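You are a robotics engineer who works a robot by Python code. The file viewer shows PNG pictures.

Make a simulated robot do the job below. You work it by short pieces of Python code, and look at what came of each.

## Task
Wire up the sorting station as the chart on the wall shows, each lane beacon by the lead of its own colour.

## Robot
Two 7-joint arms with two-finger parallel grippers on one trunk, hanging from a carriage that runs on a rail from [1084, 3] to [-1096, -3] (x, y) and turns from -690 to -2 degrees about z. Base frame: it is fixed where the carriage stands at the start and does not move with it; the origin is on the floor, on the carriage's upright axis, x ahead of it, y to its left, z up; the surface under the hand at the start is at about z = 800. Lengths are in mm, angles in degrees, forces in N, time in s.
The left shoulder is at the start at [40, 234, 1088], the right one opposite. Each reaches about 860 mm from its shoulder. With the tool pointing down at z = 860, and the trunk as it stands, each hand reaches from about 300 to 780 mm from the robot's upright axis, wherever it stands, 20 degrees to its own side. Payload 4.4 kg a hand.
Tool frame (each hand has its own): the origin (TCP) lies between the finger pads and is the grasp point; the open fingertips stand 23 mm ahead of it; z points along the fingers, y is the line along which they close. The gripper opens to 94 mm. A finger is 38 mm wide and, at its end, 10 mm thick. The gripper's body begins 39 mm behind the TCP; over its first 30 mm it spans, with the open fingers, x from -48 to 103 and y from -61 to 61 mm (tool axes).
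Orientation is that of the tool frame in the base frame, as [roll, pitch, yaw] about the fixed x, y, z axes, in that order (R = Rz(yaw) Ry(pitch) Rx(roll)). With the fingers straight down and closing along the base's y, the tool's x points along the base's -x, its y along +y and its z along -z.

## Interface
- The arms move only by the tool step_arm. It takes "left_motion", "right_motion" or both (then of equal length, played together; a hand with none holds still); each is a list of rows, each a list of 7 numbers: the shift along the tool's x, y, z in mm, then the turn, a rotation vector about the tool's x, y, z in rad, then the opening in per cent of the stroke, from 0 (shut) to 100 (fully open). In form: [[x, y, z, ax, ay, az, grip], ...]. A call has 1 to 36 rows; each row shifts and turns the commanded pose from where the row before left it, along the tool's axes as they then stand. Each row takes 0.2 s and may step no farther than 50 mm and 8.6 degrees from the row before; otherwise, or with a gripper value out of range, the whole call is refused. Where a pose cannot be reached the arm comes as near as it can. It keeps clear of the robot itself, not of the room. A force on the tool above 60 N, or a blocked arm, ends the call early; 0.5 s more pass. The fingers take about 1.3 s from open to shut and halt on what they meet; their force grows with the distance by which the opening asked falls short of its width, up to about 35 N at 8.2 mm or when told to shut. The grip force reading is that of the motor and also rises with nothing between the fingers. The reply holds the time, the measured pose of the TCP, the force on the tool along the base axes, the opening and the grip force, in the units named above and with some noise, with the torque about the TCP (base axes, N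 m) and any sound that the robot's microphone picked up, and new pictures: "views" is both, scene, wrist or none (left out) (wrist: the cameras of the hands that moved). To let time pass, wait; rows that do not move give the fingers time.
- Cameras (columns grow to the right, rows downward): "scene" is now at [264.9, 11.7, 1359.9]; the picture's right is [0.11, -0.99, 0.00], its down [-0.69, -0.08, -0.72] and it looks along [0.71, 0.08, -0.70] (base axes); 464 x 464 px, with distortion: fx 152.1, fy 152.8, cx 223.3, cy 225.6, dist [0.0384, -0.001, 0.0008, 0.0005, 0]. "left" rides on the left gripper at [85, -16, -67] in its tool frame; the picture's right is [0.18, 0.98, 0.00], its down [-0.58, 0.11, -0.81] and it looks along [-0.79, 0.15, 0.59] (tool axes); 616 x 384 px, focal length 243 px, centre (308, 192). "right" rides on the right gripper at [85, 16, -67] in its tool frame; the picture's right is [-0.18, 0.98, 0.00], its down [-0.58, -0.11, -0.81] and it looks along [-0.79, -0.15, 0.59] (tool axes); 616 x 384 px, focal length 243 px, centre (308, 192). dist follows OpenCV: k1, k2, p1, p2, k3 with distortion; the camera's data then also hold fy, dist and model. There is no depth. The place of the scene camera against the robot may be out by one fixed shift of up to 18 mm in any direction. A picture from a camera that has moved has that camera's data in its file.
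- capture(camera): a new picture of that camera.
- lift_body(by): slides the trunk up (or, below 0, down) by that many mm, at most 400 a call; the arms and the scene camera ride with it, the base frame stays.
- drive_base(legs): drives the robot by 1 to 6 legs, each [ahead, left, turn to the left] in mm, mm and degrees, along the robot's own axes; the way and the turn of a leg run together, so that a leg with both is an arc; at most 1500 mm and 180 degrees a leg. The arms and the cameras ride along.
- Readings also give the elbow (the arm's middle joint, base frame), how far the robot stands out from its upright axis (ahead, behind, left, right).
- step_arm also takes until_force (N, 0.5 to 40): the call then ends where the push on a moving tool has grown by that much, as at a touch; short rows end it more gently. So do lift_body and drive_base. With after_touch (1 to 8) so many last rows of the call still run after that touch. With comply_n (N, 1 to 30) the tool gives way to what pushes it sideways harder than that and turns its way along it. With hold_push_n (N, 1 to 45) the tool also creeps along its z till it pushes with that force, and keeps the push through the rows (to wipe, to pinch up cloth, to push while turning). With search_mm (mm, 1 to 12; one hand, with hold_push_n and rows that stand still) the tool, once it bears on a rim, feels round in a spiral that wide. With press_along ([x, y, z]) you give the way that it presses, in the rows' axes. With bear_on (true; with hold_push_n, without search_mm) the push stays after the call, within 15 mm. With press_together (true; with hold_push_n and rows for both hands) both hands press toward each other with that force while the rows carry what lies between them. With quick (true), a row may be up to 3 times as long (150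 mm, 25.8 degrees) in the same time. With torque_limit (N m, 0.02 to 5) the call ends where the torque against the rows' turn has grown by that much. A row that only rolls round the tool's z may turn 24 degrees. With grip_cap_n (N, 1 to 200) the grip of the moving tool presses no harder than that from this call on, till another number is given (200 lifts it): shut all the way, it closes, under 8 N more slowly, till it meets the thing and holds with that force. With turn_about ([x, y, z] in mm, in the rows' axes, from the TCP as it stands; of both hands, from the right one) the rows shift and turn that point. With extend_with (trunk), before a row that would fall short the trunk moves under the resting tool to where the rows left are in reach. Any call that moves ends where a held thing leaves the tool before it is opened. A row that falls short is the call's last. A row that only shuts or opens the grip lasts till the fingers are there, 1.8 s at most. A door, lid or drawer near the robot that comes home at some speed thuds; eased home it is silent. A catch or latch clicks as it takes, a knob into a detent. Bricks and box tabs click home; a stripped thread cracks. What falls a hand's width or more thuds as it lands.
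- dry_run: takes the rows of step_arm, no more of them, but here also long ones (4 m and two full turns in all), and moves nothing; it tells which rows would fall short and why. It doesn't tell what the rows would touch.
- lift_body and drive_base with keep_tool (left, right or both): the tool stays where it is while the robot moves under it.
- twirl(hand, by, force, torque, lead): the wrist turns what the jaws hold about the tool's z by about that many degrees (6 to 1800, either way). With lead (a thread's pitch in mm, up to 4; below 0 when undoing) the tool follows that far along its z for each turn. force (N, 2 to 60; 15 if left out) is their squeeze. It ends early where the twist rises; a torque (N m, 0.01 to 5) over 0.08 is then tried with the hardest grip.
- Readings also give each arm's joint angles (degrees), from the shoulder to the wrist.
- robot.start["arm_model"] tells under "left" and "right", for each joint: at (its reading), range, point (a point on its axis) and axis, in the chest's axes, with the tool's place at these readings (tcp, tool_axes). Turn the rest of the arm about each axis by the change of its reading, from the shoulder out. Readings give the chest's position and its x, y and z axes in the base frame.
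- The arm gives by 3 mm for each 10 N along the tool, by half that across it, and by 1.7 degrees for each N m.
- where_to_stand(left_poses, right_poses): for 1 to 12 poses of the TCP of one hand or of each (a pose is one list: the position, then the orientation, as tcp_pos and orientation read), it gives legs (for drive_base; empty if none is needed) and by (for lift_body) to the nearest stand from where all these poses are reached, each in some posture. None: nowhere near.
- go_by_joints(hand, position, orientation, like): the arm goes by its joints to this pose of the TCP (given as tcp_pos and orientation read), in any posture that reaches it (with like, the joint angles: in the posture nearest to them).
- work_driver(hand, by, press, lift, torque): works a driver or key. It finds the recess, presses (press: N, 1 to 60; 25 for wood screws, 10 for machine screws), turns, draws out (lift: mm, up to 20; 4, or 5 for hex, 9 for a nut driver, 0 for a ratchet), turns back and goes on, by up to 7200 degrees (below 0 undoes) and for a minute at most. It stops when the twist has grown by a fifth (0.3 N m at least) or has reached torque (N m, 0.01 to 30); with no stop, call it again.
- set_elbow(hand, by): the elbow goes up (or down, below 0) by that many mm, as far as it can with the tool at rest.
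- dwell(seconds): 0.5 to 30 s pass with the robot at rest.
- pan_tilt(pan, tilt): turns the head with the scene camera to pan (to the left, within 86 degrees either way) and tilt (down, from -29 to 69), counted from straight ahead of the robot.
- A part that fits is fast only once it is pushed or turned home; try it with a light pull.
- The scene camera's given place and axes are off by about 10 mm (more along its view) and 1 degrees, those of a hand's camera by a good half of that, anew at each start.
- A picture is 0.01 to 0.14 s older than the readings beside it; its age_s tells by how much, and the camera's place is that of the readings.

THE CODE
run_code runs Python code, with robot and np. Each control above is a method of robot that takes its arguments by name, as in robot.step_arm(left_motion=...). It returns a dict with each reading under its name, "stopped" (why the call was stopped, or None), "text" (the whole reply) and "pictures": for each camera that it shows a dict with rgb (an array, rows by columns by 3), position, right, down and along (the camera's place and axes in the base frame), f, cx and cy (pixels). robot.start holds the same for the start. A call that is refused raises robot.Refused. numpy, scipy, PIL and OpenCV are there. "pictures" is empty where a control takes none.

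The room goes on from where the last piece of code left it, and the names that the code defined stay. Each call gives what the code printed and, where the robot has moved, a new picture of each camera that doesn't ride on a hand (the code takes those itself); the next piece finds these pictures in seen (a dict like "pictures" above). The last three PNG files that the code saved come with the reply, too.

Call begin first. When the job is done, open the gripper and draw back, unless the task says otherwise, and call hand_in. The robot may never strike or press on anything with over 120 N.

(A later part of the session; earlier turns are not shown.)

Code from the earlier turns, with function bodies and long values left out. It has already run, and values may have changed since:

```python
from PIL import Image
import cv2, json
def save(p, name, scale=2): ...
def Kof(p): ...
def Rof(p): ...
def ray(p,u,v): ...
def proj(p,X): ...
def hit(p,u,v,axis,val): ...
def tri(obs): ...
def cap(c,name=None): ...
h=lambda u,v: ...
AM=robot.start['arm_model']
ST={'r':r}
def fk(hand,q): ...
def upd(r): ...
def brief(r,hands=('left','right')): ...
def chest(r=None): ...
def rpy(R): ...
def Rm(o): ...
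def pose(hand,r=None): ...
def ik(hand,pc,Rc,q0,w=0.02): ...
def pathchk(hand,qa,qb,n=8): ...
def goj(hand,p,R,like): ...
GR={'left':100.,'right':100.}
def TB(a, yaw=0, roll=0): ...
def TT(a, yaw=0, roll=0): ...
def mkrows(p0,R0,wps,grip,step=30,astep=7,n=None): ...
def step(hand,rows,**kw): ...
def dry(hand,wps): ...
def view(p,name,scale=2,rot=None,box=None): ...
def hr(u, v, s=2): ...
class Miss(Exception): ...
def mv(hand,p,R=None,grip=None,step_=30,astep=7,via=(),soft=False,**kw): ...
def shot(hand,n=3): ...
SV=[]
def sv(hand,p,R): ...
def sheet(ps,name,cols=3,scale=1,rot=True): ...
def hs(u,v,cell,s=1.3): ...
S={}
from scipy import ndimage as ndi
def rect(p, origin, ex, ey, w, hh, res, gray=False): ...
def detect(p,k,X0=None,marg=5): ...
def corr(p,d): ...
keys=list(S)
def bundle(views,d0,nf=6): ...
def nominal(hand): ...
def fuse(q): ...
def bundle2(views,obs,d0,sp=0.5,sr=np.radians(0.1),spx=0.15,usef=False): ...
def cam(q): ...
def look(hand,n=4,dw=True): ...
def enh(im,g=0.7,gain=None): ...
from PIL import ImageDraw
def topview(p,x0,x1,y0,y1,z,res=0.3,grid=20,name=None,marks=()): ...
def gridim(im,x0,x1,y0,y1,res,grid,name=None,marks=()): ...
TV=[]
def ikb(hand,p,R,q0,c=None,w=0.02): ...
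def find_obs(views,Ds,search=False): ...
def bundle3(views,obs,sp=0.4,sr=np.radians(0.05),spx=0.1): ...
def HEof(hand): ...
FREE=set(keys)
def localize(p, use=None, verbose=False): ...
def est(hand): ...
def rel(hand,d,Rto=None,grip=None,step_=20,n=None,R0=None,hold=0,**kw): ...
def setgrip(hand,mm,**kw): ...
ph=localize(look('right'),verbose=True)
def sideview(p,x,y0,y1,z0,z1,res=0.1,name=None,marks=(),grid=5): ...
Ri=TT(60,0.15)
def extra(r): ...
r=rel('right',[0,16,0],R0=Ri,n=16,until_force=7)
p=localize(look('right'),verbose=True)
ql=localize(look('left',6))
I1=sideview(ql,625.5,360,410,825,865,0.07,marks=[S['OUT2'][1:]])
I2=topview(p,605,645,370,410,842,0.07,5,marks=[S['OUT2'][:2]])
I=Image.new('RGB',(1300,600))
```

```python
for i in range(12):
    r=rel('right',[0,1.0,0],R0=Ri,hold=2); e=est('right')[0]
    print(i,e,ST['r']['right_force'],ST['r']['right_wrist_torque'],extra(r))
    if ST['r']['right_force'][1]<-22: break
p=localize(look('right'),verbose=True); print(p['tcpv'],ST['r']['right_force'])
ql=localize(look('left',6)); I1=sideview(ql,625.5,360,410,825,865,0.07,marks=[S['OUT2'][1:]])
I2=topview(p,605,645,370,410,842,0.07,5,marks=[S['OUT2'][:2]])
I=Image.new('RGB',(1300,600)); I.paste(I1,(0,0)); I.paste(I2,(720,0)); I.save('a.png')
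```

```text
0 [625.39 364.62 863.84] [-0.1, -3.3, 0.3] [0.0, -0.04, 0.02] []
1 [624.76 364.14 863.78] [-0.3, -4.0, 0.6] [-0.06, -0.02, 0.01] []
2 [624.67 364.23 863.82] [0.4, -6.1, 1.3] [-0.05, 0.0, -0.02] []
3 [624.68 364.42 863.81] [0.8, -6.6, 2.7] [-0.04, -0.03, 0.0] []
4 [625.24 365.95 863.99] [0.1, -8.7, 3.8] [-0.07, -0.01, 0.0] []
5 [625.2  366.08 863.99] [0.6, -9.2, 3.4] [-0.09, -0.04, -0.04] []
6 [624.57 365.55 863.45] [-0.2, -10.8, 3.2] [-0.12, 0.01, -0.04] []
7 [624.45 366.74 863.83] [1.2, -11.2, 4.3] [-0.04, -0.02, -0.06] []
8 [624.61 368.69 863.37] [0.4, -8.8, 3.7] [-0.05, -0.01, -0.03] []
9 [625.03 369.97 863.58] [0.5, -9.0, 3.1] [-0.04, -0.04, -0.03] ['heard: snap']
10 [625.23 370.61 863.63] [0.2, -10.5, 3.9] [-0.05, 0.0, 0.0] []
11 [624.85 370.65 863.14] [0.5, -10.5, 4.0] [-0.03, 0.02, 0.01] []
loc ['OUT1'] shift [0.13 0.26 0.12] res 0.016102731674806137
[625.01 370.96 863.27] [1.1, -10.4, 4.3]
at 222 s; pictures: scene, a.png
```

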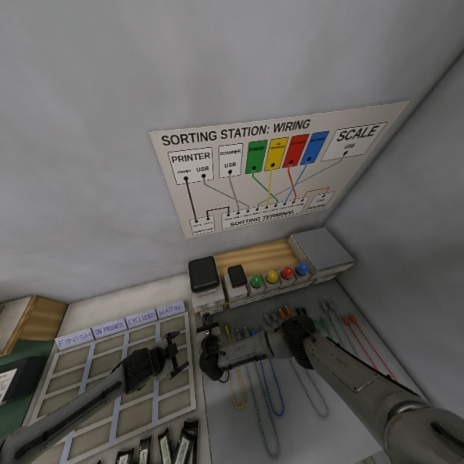

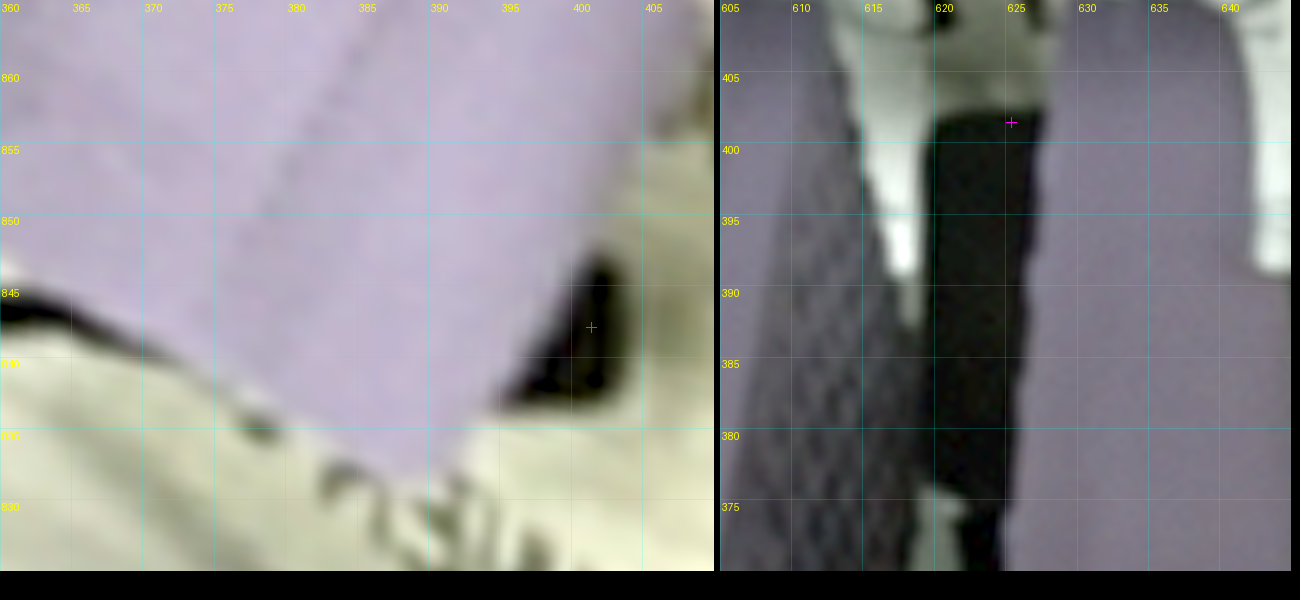

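```python
r=rel('right',[0,2.0,0],R0=Ri,hold=3); print(est('right')[0],ST['r']['right_force'],extra(r))
r=rel('right',[0,-5.0,1],R0=Ri,n=3,hold=3); print(est('right')[0],ST['r']['right_force'],extra(r))
r=rel('right',[0,-1.0,0],R0=Ri,hold=3); print(est('right')[0],ST['r']['right_force'],extra(r))
```

```text
[624.82 370.63 863.17] [0.9, -14.4, 5.6] []
[624.9  370.67 863.17] [0.9, -7.0, 0.3] []
[624.89 370.61 863.12] [0.2, -6.2, -0.6] []
at 227 s; pictures: scene
```

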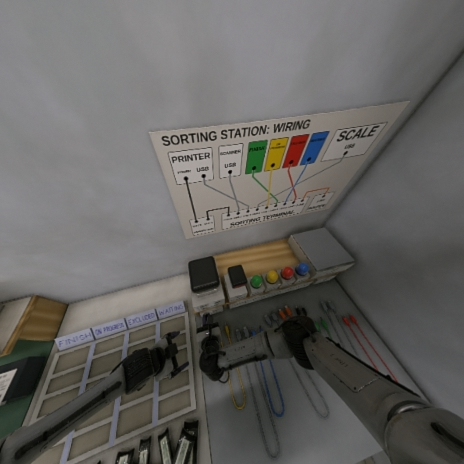

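```python
r=rel('right',[0,-5.0,0],R0=Ri,n=3,hold=3); print(est('right')[0],ST['r']['right_force'],extra(r))
r=setgrip('right',24); print(extra(r),r['right_force'])
r=rel('right',[0,-25,40],R0=Ri); 
FREE.discard('OUT2')
mv('right',[700,300,960],TT(60),grip=100)
p=localize(look('right'),verbose=True); view(p,'a.png',2)
ql=localize(look('left',4)); view(ql,'b.png',2,180)
```

```text
[625.35 371.04 863.53] [-1.8, 1.8, -4.2] []
[] [-0.2, 0.6, -0.5]
loc ['USB1', 'OUT1', 'TPOW', 'USB2', 'USB3'] shift [ 0.55  0.29 -0.01] res 0.34712056006657127
at 233 s; pictures: scene, a.png, b.png
```

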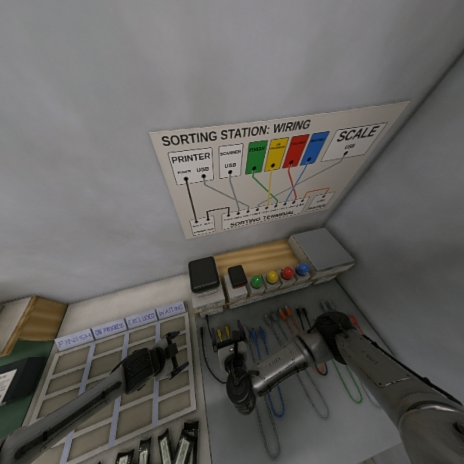

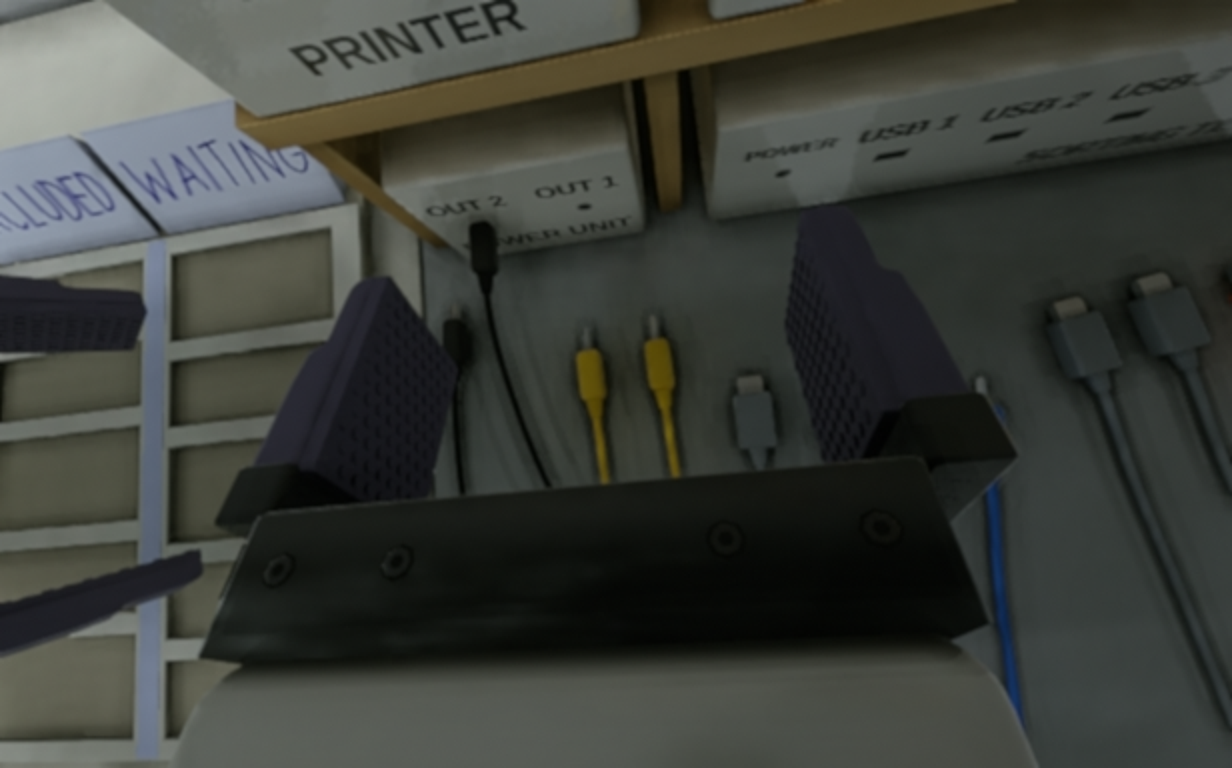

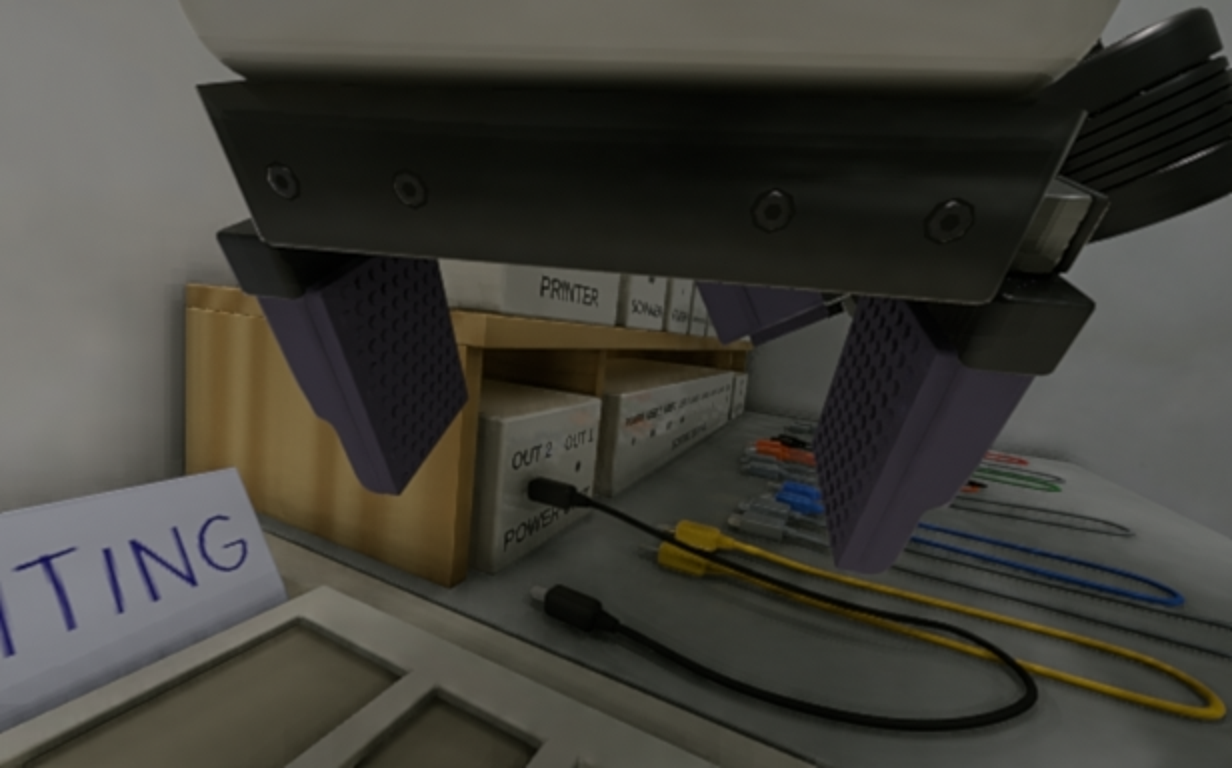

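```python
MASK={}
m=np.zeros((384,616),np.uint8)
cv2.fillPoly(m,[(np.array([(217,524),(245,467),(258,463),(310,355),(325,345),(352,290),(370,277),(388,277),(457,370),(430,498),(820,462),(785,330),(800,210),(845,205),(882,268),(900,270),(970,392),(990,395),(1018,455),(955,520),(990,625),(965,645),(1035,768),(165,768),(230,660),(198,658),(225,590),(245,540)])/2).astype(np.int32)],1)
MASK['right']=ndi.binary_dilation(m,iterations=4)
m=np.zeros((384,616),np.uint8)
cv2.fillPoly(m,[(np.array([(175,0),(245,80),(198,86),(222,180),(218,235),(258,297),(318,412),(365,490),(398,495),(467,400),(438,260),(862,297),(812,445),(835,570),(888,573),(925,512),(948,503),(1033,378),(1055,372),(1095,305),(1062,270),(1110,200),(1062,175),(1085,112),(1035,95),(1118,0)])/2).astype(np.int32)],1)
MASK['left']=ndi.binary_dilation(m[::-1,::-1],iterations=4)
def mosaic(ps,x0=540,x1=1400,y0=-110,y1=420,z=804,res=0.55,name='a.png',grid=50):
    best=None
    for p in ps:
        im,X=rect(p,[(x0+x1)/2,(y0+y1)/2,z],[1,0,0],[0,1,0],x1-x0,y1-y0,res)
        q=dict(p); q['rgb']=np.repeat((~MASK[p['hand']])[...,None].astype(np.float32),3,2); q['rgb'][[0,1,-2,-1]]=0; q['rgb'][:,[0,1,-2,-1]]=0
        mk,_=rect(q,[(x0+x1)/2,(y0+y1)/2,z],[1,0,0],[0,1,0],x1-x0,y1-y0,res,True)
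        ok=mk>0.97
        med=np.median(im[ok&(X[...,0]>580)&(X[...,0]<1380)&(X[...,1]<390)&(X[...,1]>-80)].mean(-1)) if ok.any() else 60
        im=im*120/med
        sc=np.where(ok,np.linalg.norm(X-p['position'],axis=2),1e9)
        if best is None: best=np.full(sc.shape,1e8); out=np.zeros_like(im)
        u=sc<best; out[u]=im[u]; best[u]=sc[u]
    return gridim(enh(out,0.85,1.0),x0,x1,y0,y1,res,grid,name)
mv('left',[400,250,1060],TB(10,-10),via=[([450,290,1000],TB(20,-50))])
MS=[]
for x,y in [(700,230),(900,230),(1080,230),(1250,230),(1250,60),(1080,60),(900,120),(700,60)]:
    w=([x,y,1000],TT(50))
    tx=dry('right',[w])
    if 'every row' not in tx: print(x,y,tx); continue
    mv('right',*w); MS.append(look('right',2)); print(ST['r']['right_joint angles'],ST['r']['right_elbow'])
mosaic(MS)
```

```text
[23.1, 25.2, -102.8, 125.2, -32.9, -104.7, -85.0] [1020.6, 174.7, 1100.5]
[27.3, 60.0, -108.9, 135.1, -38.8, -83.6, -72.2] [1195.3, 135.3, 1233.7]
[27.3, 86.0, -107.4, 124.8, -52.5, -54.2, -50.4] [1258.3, 63.1, 1370.7]
[25.9, 94.6, -104.3, 102.1, -81.2, -38.7, -12.4] [1263.6, 39.3, 1423.2]
[15.7, 93.5, -122.5, 100.7, -88.4, -66.5, -8.3] [1262.3, 31.2, 1418.0]
[11.2, 83.8, -122.1, 123.3, -75.0, -77.0, -39.5] [1254.9, 43.3, 1355.2]
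[12.5, 59.8, -114.2, 135.4, -56.9, -91.6, -69.5] [1198.9, 80.3, 1213.6]
[-12.7, 25.9, -96.0, 123.2, -66.1, -98.2, -94.2] [1022.8, -35.0, 1084.4]
at 253 s; pictures: scene, a.png
```

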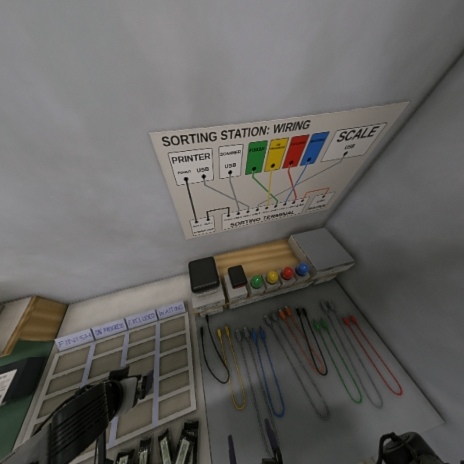

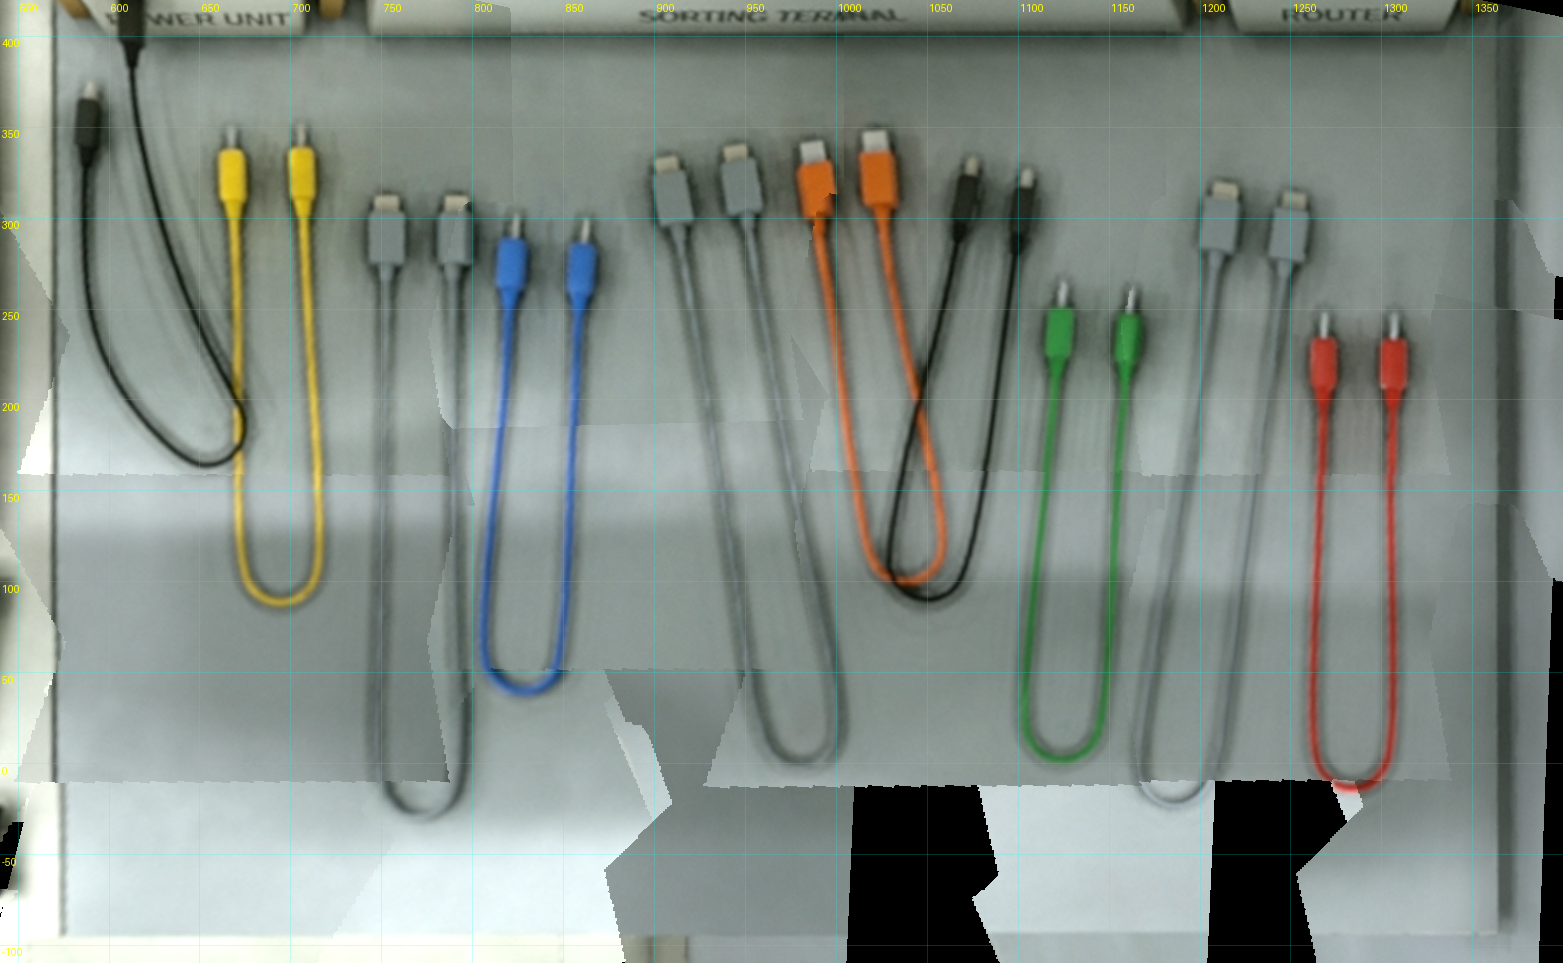

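```python
from scipy.optimize import minimize
from scipy.spatial import ConvexHull
ZT=800.0
DIM={'dc':[12,12,27,9.5],'jack':[13,13,26,14],'usb':[18,10,29,9],'lan':[16,14,28,11]}   # w,h,l,tip
def dirv(yaw): a=np.radians(yaw); return np.array([-np.sin(a),np.cos(a),0.]),np.array([np.cos(a),np.sin(a),0.])
_SPH=np.array([[np.cos(a)*np.cos(e),np.sin(a)*np.cos(e),np.sin(e)] for e in np.radians([-90,-60,-30,0,30,60,90]) for a in np.radians(np.arange(0,360,30))])
def plug_sil(p,fx,fy,yaw,w,hh,l,z0=ZT,rr=2.2):
    f,s=dirv(yaw); c=np.array([fx,fy,z0+hh/2])-f*l/2
    cs=np.array([c+s*a*(w/2-rr)+f*b*(l/2-rr)+np.array([0,0,1.])*k*(hh/2-rr) for a in(-1,1) for b in(-1,1) for k in(-1,1)])
    uv=proj(p,(cs[:,None]+rr*_SPH[None]).reshape(-1,3)).astype(np.float32)
    hull=cv2.convexHull(uv)[:,0].astype(float)
    hull=np.vstack([hull,hull[:1]]); L=np.r_[0,np.cumsum(np.linalg.norm(np.diff(hull,axis=0),axis=1))]
    t=np.linspace(0,L[-1],90,endpoint=False); g=lambda t:np.stack([np.interp(t%L[-1],L,hull[:,0]),np.interp(t%L[-1],L,hull[:,1])],1)
    pts=g(t); tg=g(t+.5)-g(t-.5); tg/=np.linalg.norm(tg,axis=1,keepdims=True); n=np.stack([tg[:,1],-tg[:,0]],1)
    n*=np.sign(((pts-pts.mean(0))*n).sum(1))[:,None]
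    return pts,n
def sil_score(p,pts,n,dd=1.3):
    if 'fl' not in p: p['fl']=np.log(p['rgb'].astype(np.float32)+12)
    def smp(q): return np.stack([ndi.map_coordinates(p['fl'][...,c],[q[:,1],q[:,0]],order=1,mode='nearest') for c in range(3)],1)
    a=smp(pts-n*dd);b=smp(pts+n*dd)
    return np.sqrt(np.linalg.norm(a-b,axis=1)+0.01).mean()
def fit_plug(ps,typ,fx,fy,yaw,free=False,rng=4,yr=10,z0=ZT):
    w,hh,l,_=DIM[typ]
    def f(x):
        d=x[3:] if free else (w,hh,l)
        return -sum(sil_score(p,*plug_sil(p,x[0],x[1],x[2],*d,z0=z0)) for p in ps)/len(ps)
    cand=[[fx+a,fy+b,yaw+c]+([w,hh,l] if free else []) for a in np.arange(-rng,rng+.1,2) for b in np.arange(-rng,rng+.1,2) for c in np.arange(-yr,yr+.1,5)]
    cand.sort(key=f); best=None
    for x0 in cand[:2]:
        x0=np.array(x0,float); s=minimize(f,x0,method='Nelder-Mead',options=dict(initial_simplex=np.vstack([x0,x0+np.diag([1,1,2,1,1,1][:len(x0)])]),xatol=.05,fatol=1e-4))
        if best is None or s.fun<best.fun: best=s
    return best.x,-best.fun
def show_fit(p,typ,x,name=None,half=34,sc=5,dims=None,z0=ZT):
    pts,_=plug_sil(p,x[0],x[1],x[2],*(dims if dims is not None else DIM[typ][:3]),z0=z0); c=pts.mean(0).astype(int)
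    half=int(max(half,np.ptp(pts,axis=0).max()*0.95))
    box=(c[0]-half,c[1]-half,c[0]+half,c[1]+half); sc=400/(2*half)
    I=Image.fromarray(enh(np.array(Image.fromarray(p['rgb']).crop(box)))).resize((400,400),Image.BICUBIC); dr=ImageDraw.Draw(I)
    for u,v in pts[::2]: dr.ellipse([(u+.5-box[0])*sc-1,(v+.5-box[1])*sc-1,(u+.5-box[0])*sc+1,(v+.5-box[1])*sc+1],fill=(255,0,255))
    if name: I.save(name)
    return I
def hcat(ims,name=None):
    I=Image.new('RGB',(sum(i.width for i in ims),max(i.height for i in ims))); x=0
    for i in ims: I.paste(i,(x,0)); x+=i.width
    if name: I.save(name)
    return I
TVl=[localize(p,use=keys) for p in TV]
out=[]
for typ,g,vs in (('jack',(705,337,1),[TVl[0],localize(cam(SV[9]),use=keys),localize(cam(SV[8]),use=keys),MS[0]]),('usb',(789,302,0),[TVl[0],TVl[1],TVl[2],MS[0]]),('usb',(1213,311,-4),[TVl[3],TVl[4],TVl[5],MS[3]]),('lan',(986,330,7),[TVl[2],TVl[3],TVl[4],MS[1]]),('dc',(1074,322,-10),[TVl[2],TVl[3],MS[2]])):
    x,sc=fit_plug(vs,typ,*g,free=True,rng=2,yr=5); print(typ,x,sc)
    out.append(hcat([show_fit(p,typ,x,dims=x[3:]).resize((260,260)) for p in vs]))
I=Image.new('RGB',(1040,1300))
for i,m in enumerate(out): I.paste(m,(0,260*i))
I.save('a.png')
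```

```text
jack [706.03 336.2    1.59  12.52  13.19  26.33] 0.904506504535675
usb [790.7  302.57  -0.26  18.38  12.58  28.3 ] 0.7416799664497375
usb [1214.32  309.08   -7.81   18.03   12.91   28.1 ] 0.7420817017555237
lan [986.87 327.1    8.71  16.6   14.5   27.76] 0.8186243772506714
dc [1074.73  321.32  -10.86   10.94   12.22   25.38] 0.7980378270149231
at 253 s; pictures: a.png
```

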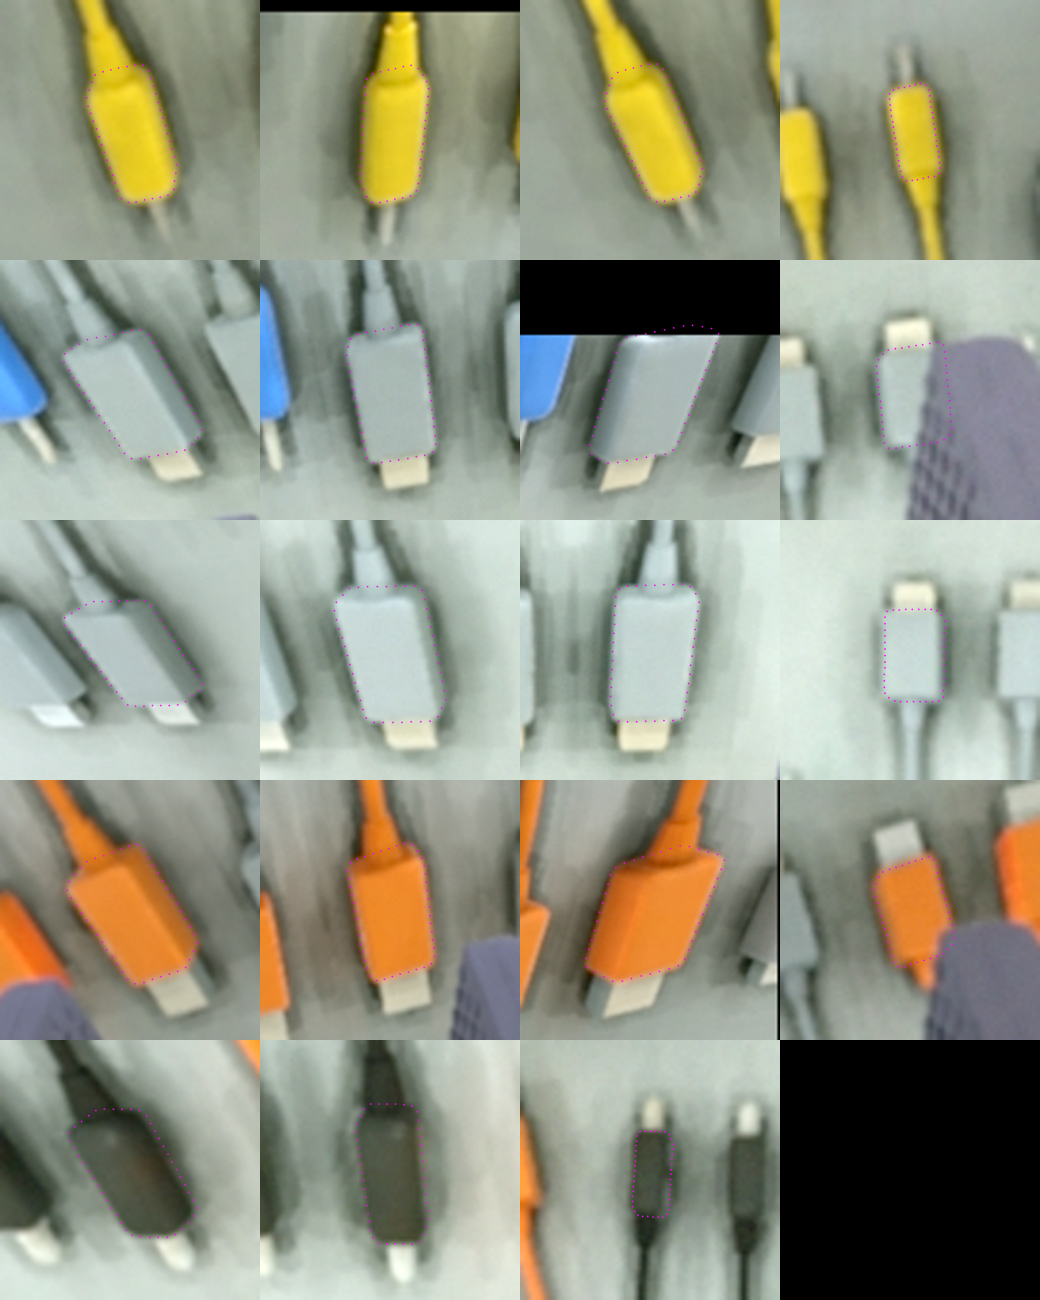

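```python
DIM={'dc':[12,12,26,10],'jack':[12,12,26,14],'usb':[18,12,28,10],'lan':[16,14,28,12]}
def corner_off(a,yaw):
    a_=np.radians(a); f,s=dirv(yaw); return f*(-19*np.cos(a_)+23*np.sin(a_))+np.array([0,0,-(19*np.sin(a_)+23*np.cos(a_))])
w=[([720,90,920],TT(45,45)),([700,88,880],TT(45,90)),([698,88,830],TT(45,90)),([620,-115,835],TT(45,70))]
print(dry('right',w))
mv('right',[705,88,880],TT(45,90),via=w[:1],grip=30); brief(ST['r'],['right'])
p=look('right'); hcat([Image.fromarray(enh(p['rgb'])),topview(p,640,760,40,160,802,0.3,10)],'a.png')
```

```text
every row is in reach
t 256.3 stopped None base [650.8, 4.3, 90.3] chest [653.7, 2.3, 1427.4] out [294.0, 94.0, 634.0, 511.0]
  right [703.8, 86.5, 878.2] [-179.8, -45.3, 179.9] F [0.9, -0.2, -0.4] w 27.8 gf 0.2 q [32.4, 35.6, -124.7, 112.7, -26.2, -29.6, -129.6] elb [1083.4, 200.8, 1147.6]
at 257 s; pictures: scene, a.png
```

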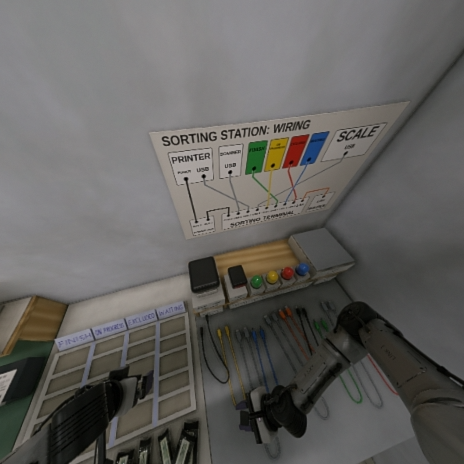

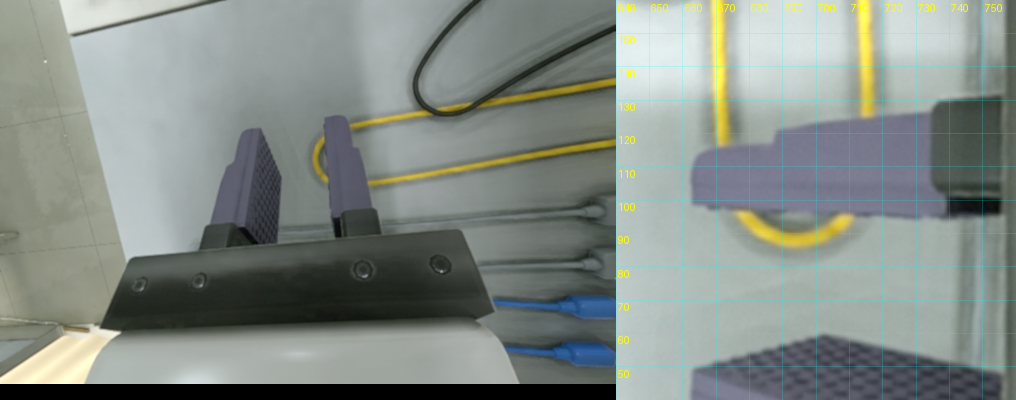

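```python
def mve(hand,p,R,step_=20,via=(),grip=None,**kw):
    t,R0=est(hand)
    if grip is not None: GR[hand]=grip
    r=step(hand,mkrows(t,R0,list(via)+[(p,R)],GR[hand],step_),**kw)
    e=np.linalg.norm(pose(hand)[0]-np.array(p))
    if e>6 and 'until_force' not in kw: print(r['text']); raise Miss(str(e))
    return r
def touch_down(hand,R,dist=8,f=3):
    r=rel(hand,[0,0,-dist],R0=R,n=int(dist),until_force=f)
    return r
def grab_cable(hand,x,y,a,yaw,op=14):
    R=TT(a,yaw); tp=np.array([x,y,ZT])-corner_off(a,yaw)
    setgrip(hand,op)
    mve(hand,tp+[0,0,5],R,via=[(tp+[0,0,25],R)],step_=12)
    r=touch_down(hand,R,8); print('touch',bool(r['stopped']),est(hand)[0]-tp)
    rel(hand,[0,0,0.4],R0=R)
    r=setgrip(hand,0); upd(robot.dwell(seconds=0.5)); print('width',ST['r'][hand+'_width'],ST['r'][hand+'_grip_force'],ST['r'][hand+'_force'])
grab_cable('right',693.5,88,45,90)
r=rel('right',[0,-10,8],step_=5)
mv('right',[665,-10,838],TT(45,80),step_=8); print(ST['r']['right_force'],ST['r']['right_width'])
p=look('right',2); view(p,'a.png',1.5)
```

```text
touch True [ 1.51 -0.2  -0.72]
width 1.7 34.6 [-0.1, 0.2, -0.8]
[0.1, 0.8, 0.7] 1.7
at 268 s; pictures: scene, a.png
```

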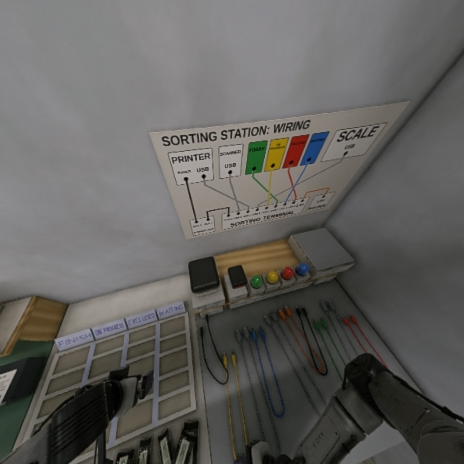

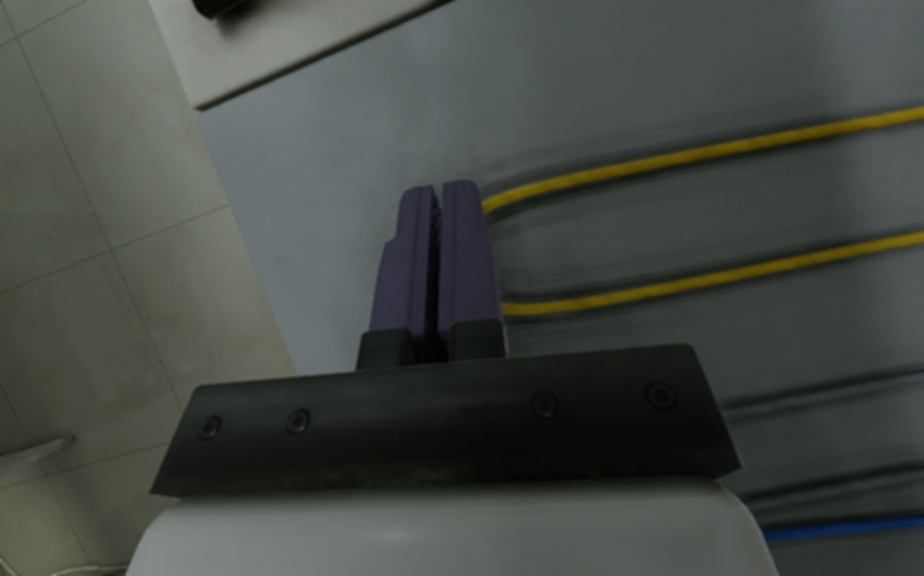

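```python
def scene(name='s.png',box=(150,250,440,464),sc=4,n=4):
    ps=[robot.capture(camera='scene')['pictures']['scene'] for i in range(n)]
    im=np.mean([p['rgb'] for p in ps],0); I=Image.fromarray(enh(im[box[1]:box[3],box[0]:box[2]],0.9)); I.resize((I.width*sc,I.height*sc),Image.BICUBIC).save(name)
mv('right',[650,-60,836],TT(45,80),step_=8); scene('a.png',(180,290,330,464),5)
```

```text
at 270 s; pictures: scene, a.png
```

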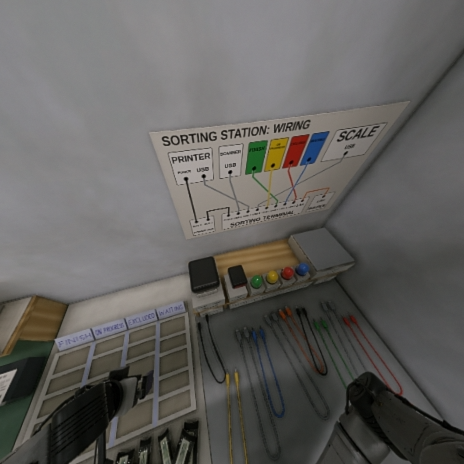

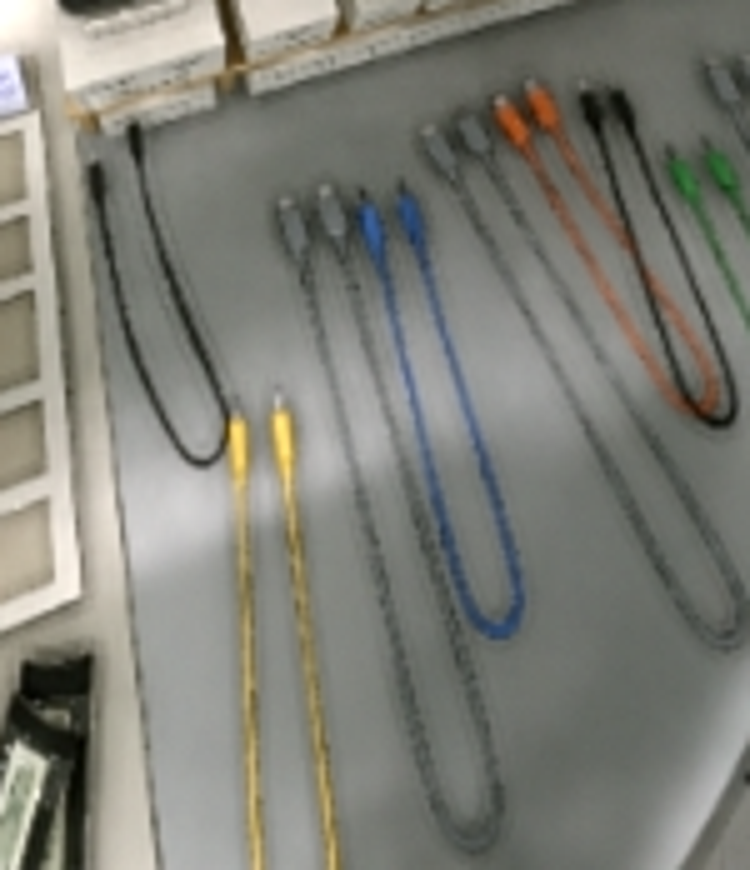

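```python
mv('right',[635,-98,832],TT(45,80),step_=8)
setgrip('right',14); rel('right',[0,0,50])
mv('right',[1060,110,900],TT(45,90),via=[([700,0,920],TT(45,90))],grip=100); brief(ST['r'],['right'])
p=look('right'); hcat([Image.fromarray(enh(p['rgb'])),topview(p,1000,1120,60,190,802,0.25,10)],'a.png')
```

```text
t 277.0 stopped None base [650.8, 4.3, 90.3] chest [653.6, 2.5, 1427.3] out [294.0, 94.0, 634.0, 662.0]
  right [1060.5, 111.1, 897.5] [179.7, -45.5, -179.9] F [-0.8, -0.2, 0.0] w 94.0 gf 0.1 q [-22.9, 76.7, -52.0, 97.4, -31.1, 30.8, -148.0] elb [1248.4, 20.4, 1315.8]
at 277 s; pictures: scene, a.png
```

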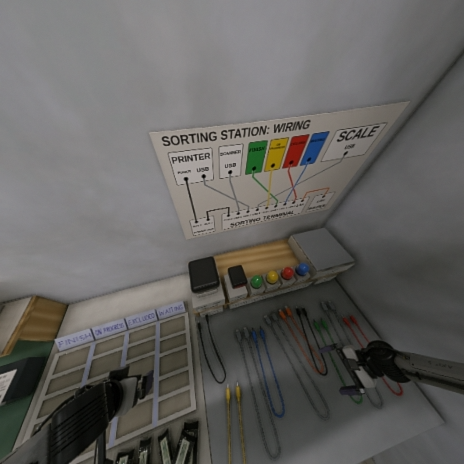

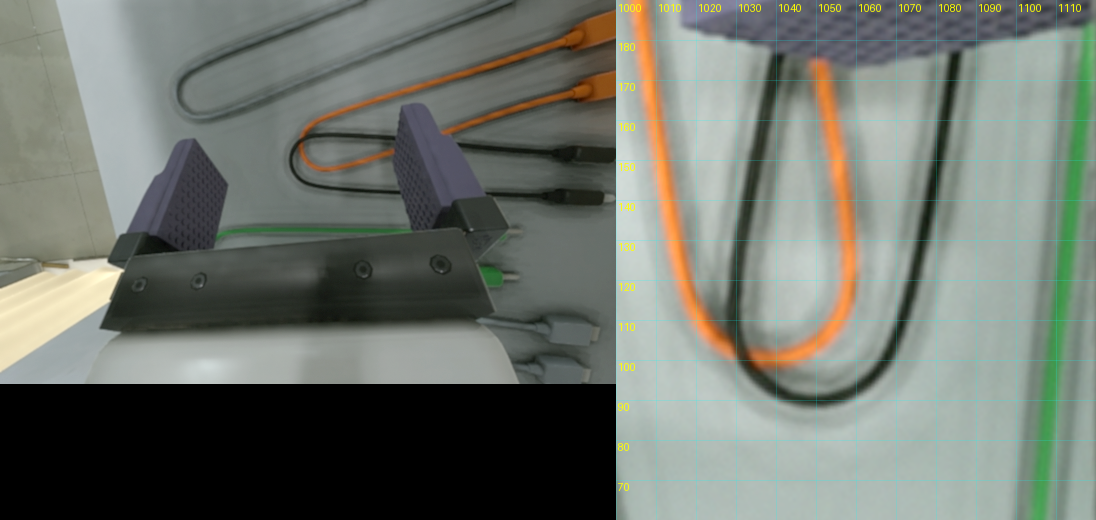

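```python
w=[([1060,110,930],TT(45,30)),([1058,92,900],TT(45,-30)),([1056,91,880],TT(45,-63)),([1056,91,830],TT(45,-63)),([1060,170,1100],TT(45,-63)),([730,190,1100],TT(45,-45)),([730,130,832],TT(45,-45))]
print(dry('right',w))
mv('right',*w[2],via=w[:2],grip=10); brief(ST['r'],['right'])
grab_cable('right',1058.6,91.5,45,-63,op=9)
rel('right',[0,0,25],step_=8)
p=look('right',2); view(p,'a.png',1.5)
```

```text
right hand would fall short: row 8, 9, 10, 11, 12, 13, 14, 15, 16, 17, 18, 19, 20, 21, 22, 23, 24, 25, 26, 27, 28 (row 8: the arm would meet the robot's body; short by 4.0 mm and 8.0 degrees; another posture of the arm reaches the last pose; with extend_with the robot looks for a place from which the rows are in reach)
t: 282.4
left_tcp_pos: [399.2, 252.3, 1058.2]
left_orientation: [-179.9, 9.9, -99.8]
left_force: [0.3, 0.5, 1.7]
left_wrist_torque: [-0.01, 0.04, 0.01]
left_width: 94.0
left_grip_force: 0.3
left_joint angles: [19.9, 65.5, -65.7, 143.6, 32.7, -81.7, 64.2]
left_elbow: [89.9, 112.3, 1261.2]
right_tcp_pos: [1057.9, 92.5, 902.9]
right_orientation: [180.0, -45.0, 66.9]
right_force: [0.4, 0.2, -0.1]
right_wrist_torque: [-0.01, -0.02, 0.02]
right_width: 10.1
right_grip_force: 0.1
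right_joint angles: [-51.8, -11.5, 32.3, 114.5, -134.1, 23.6, -33.9]
right_elbow: [831.4, -233.0, 1178.8]
right hand out of reach, approached as far as the arm can: row 18 (row 18: the arm would meet the robot's body; short by 4.0 mm and 7.0 degrees)
right joints allow a turn about the tool's z of: [0.0, -170.0]
trunk travel left (down, up): [-564.0, 206.0]
robot x, y, heading: [650.8, 4.3, 90.3]
stands out: [294.0, 318.0, 634.0, 445.0]
chest position: [653.3, 1.2, 1428.9]
chest axes: [[-0.0077, 1.0, 0.0], [-1.0, -0.0077, 0.0001], [0.0001, 0.0, 1.0]]
head pan, tilt: [-15.1, 50.1]
Traceback (most recent call last):
  File "code44", line 4, in <module>
    mv('right',*w[2],via=w[:2],grip=10); brief(ST['r'],['right'])
    ~~^^^^^^^^^^^^^^^^^^^^^^^^^^^^^^^^^
  File "code15", line 13, in mv
    print(r['text']); raise Miss(f'{hand} {e:.1f} mm {ea:.1f} deg')
                      ^^^^^^^^^^^^^^^^^^^^^^^^^^^^^^^^^^^^^^^^^^^^^
Miss: right 23.0 mm 39.9 deg
at 282 s; pictures: scene
```

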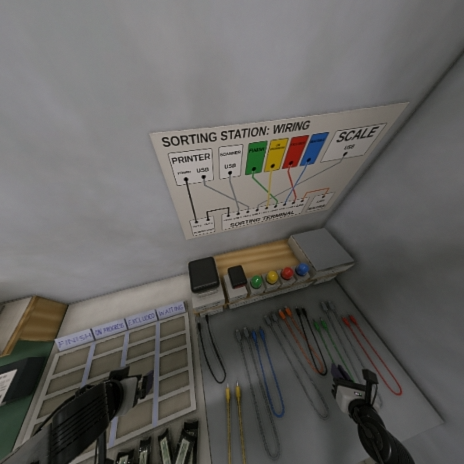

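```python
def chk(hand,wps):
    tx=dry(hand,wps)
    if 'every row' not in tx: raise Miss(tx)
def jpath(hand,q1):
    q0=np.array(ST['r'][hand+'_joint angles']); c,Rc=chest(); out=[]
    for s in np.linspace(0,1,11):
        p,R,pts=fk(hand,q0*(1-s)+q1*s); out.append(np.r_[c+Rc@p,c+Rc@pts[3],c+Rc@pts[5],c+Rc@(p+R@[110,0,-80])])
    out=np.array(out); print(' tcp',out[:,:3].min(0),out[:,:3].max(0),'\n elb',out[:,3:6].min(0),out[:,3:6].max(0),'\n wr',out[:,6:9].min(0),out[:,6:9].max(0),'\n cam',out[:,9:].min(0),out[:,9:].max(0))
mv('right',[1080,150,1000]); brief(ST['r'],['right'])
q,e=ikb('right',[1060,150,1000],TT(45),[20,80,-115,120,-65,-65,-45]); print(q,e); jpath('right',q)
```

```text
t 283.7 stopped None base [650.8, 4.3, 90.3] chest [653.4, 2.1, 1427.6] out [294.0, 297.0, 634.0, 468.0]
  right [1079.2, 151.5, 999.7] [180.0, -44.9, 66.8] F [-1.1, 0.3, -0.3] w 10.1 gf 0.1 q [-47.3, -10.7, 38.8, 131.9, -146.7, 44.1, -17.4] elb [840.2, -213.5, 1155.1]
[  21.62   86.19 -114.13  129.58  -56.96  -61.45  -50.95] 0.003387587919011222
 tcp [ 747.24  149.02 1000.  ] [1080.81  367.67 1157.38] 
 elb [ 838.65 -213.65 1094.92] [1259.24   72.59 1373.28] 
 wr [ 856.25   35.44 1086.46] [1060.06  229.2  1131.11] 
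 cam [ 846.93  168.95 1133.82] [1088.98  307.53 1245.41]
at 284 s; pictures: scene
```

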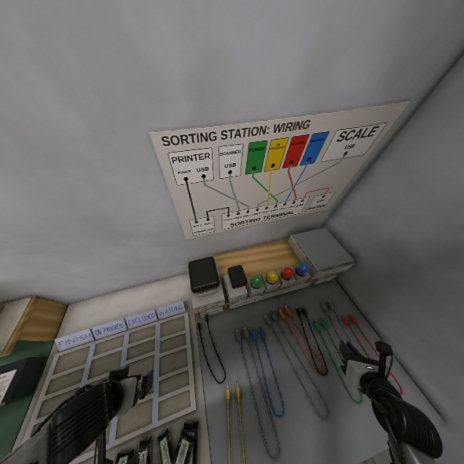

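```python
r=upd(robot.set_elbow(hand='right',by=250)); brief(r,['right']); print(extra(r))
```

```text
t 284.8 stopped None base [650.8, 4.3, 90.3] chest [653.6, 2.3, 1426.5] out [294.0, 330.0, 635.0, 468.0]
  right [1079.0, 152.0, 999.3] [-180.0, -44.9, 66.8] F [-1.2, 0.4, 0.3] w 10.1 gf 0.0 q [-56.3, 3.1, 27.9, 131.7, -161.3, 35.5, 8.7] elb [925.6, -250.0, 1198.0]
['right hand out of reach, approached as far as the arm can: row 1']
at 285 s; pictures: scene
```

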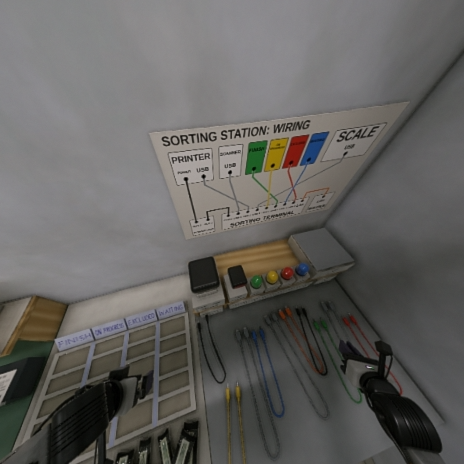

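```python
q,e=ikb('right',[1060,150,1020],TT(45),[-45,45,-10,130,-30,-35,-110]); print(q,e); jpath('right',q)
r=goj('right',[1060,150,1020],TT(45),q); brief(r,['right'])
r=upd(robot.set_elbow(hand='right',by=150)); brief(r,['right']); print(extra(r))
```

```text
[-65.    88.73 -26.09 133.06 -56.83 -59.37 -53.28] 0.027577307365234453
 tcp [958.7  149.71 998.7 ] [1080.81  229.52 1068.03] 
 elb [ 924.22 -251.49 1196.56] [1261.86   37.49 1391.81] 
 wr [1018.8    35.45 1112.22] [1060.03   84.96 1134.53] 
 cam [1015.43  169.23 1133.05] [1089.14  202.83 1188.08]
t 288.6 stopped None base [650.8, 4.3, 90.3] chest [653.3, 1.8, 1427.2] out [294.0, 94.0, 634.0, 680.0]
  right [1059.9, 150.8, 1019.4] [-179.8, -45.0, 89.7] F [0.0, 0.0, 0.4] w 10.1 gf 0.2 q [-63.0, 88.8, -28.2, 132.9, -57.0, -59.5, -52.9] elb [1263.6, 38.4, 1393.7]
t 289.0 stopped None base [650.8, 4.3, 90.3] chest [653.3, 1.9, 1427.2] out [294.0, 94.0, 634.0, 680.0]
  right [1059.7, 151.3, 1019.5] [-179.8, -45.0, 89.6] F [-0.2, -1.0, 0.7] w 10.1 gf 0.1 q [-63.0, 88.7, -28.2, 132.9, -57.0, -59.5, -52.9] elb [1263.6, 38.4, 1393.7]
['right hand out of reach, approached as far as the arm can: row 1']
at 289 s; pictures: scene
```

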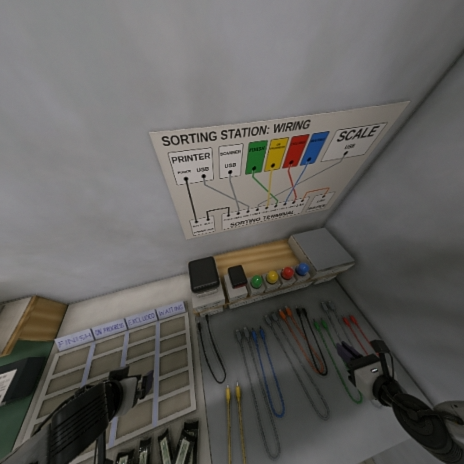

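```python
def ikh(hand,p,R,seed):
    c0,Rc=chest(); pc=Rc.T@(np.array(p,float)-c0); Rr=Rc.T@R; lo,hi=np.array(AM[hand]['range']).T
    q,_=ik(hand,pc,Rr,seed,w=0.3); return ik(hand,pc,Rr,q,w=0.02)
q,e=ikh('right',[1030,180,980],TT(45),[25,75,-112,125,-55,-65,-55]); print(q,e); jpath('right',q)
r=goj('right',[1030,180,980],TT(45),q); brief(r,['right'])
w=[([1060,110,930],TT(45,-30)),([1056,91,880],TT(45,-63)),([1056,91,830],TT(45,-63)),([1060,170,1100],TT(45,-63)),([730,190,1100],TT(45,-45)),([730,130,832],TT(45,-45))]
for i in range(2,7): print(i,dry('right',w[:i]))
```

```text
[  24.7    79.74 -113.03  128.6   -49.63  -63.2   -56.21] 4.639039874041665e-05
 tcp [1030.    148.61  980.  ] [1061.34  180.   1020.11] 
 elb [1250.65   29.45 1335.8 ] [1261.52   73.65 1392.16] 
 wr [1030.06   33.95 1094.54] [1060.19   65.44 1134.5 ] 
 cam [1030.    169.67 1114.35] [1061.58  201.21 1154.49]
t 292.7 stopped None base [650.8, 4.3, 90.3] chest [653.0, 2.5, 1428.4] out [294.0, 94.0, 634.0, 671.0]
  right [1030.5, 179.7, 979.3] [180.0, -44.9, 89.9] F [-0.6, 0.0, -0.3] w 10.1 gf 0.0 q [19.8, 79.8, -107.8, 128.4, -49.3, -62.8, -56.9] elb [1252.4, 68.3, 1335.7]
2 every row is in reach
3 every row is in reach
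4 right hand would fall short: row 11 (row 11: joint 4 at its end (1 is at the shoulder); short by 56.0 mm and 0.0 degrees; the last pose is in reach with the trunk moved by 50.0 mm; with extend_with the robot looks for a place from which the rows are in reach)
5 right hand would fall short: row 11, 12, 13, 14, 15, 16, 17 (row 11: joint 4 at its end (1 is at the shoulder); short by 56.0 mm and 0.0 degrees; another posture of the arm reaches the last pose; with extend_with the robot looks for a place from which the rows are in reach)
6 right hand would fall short: row 11, 12, 13, 14, 15, 16, 17, 18 (row 11: joint 4 at its end (1 is at the shoulder); short by 56.0 mm and 0.0 degrees; another posture of the arm reaches the last pose; with extend_with the robot looks for a place from which the rows are in reach)
at 293 s; pictures: scene
```

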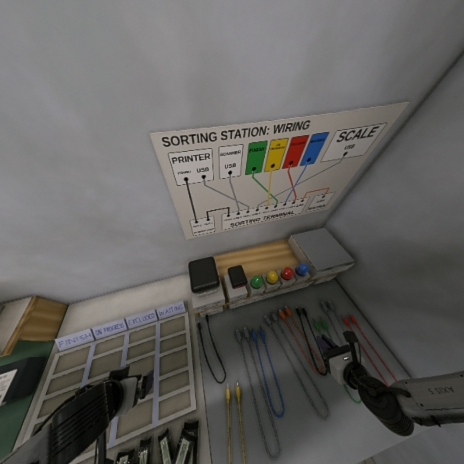

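```python
mv('right',*w[1],via=w[:1],grip=10); brief(ST['r'],['right'])
grab_cable('right',1058.6,91.5,45,-63,op=9)
rel('right',[0,5,35],step_=8)
p=look('right',2); view(p,'a.png',1.5)
```

```text
t 295.3 stopped None base [650.8, 4.3, 90.3] chest [654.9, 1.9, 1427.9] out [294.0, 94.0, 634.0, 615.0]
  right [1054.1, 91.1, 879.6] [-179.8, -45.1, 27.1] F [-0.2, 0.2, -0.5] w 10.1 gf 0.0 q [5.1, 59.8, -97.3, 113.5, -17.2, -96.3, -17.7] elb [1195.0, 62.3, 1214.0]
touch True [0.03 0.66 3.64]
width 2.6 35.1 [0.4, 0.0, 0.5]
at 303 s; pictures: scene, a.png
```

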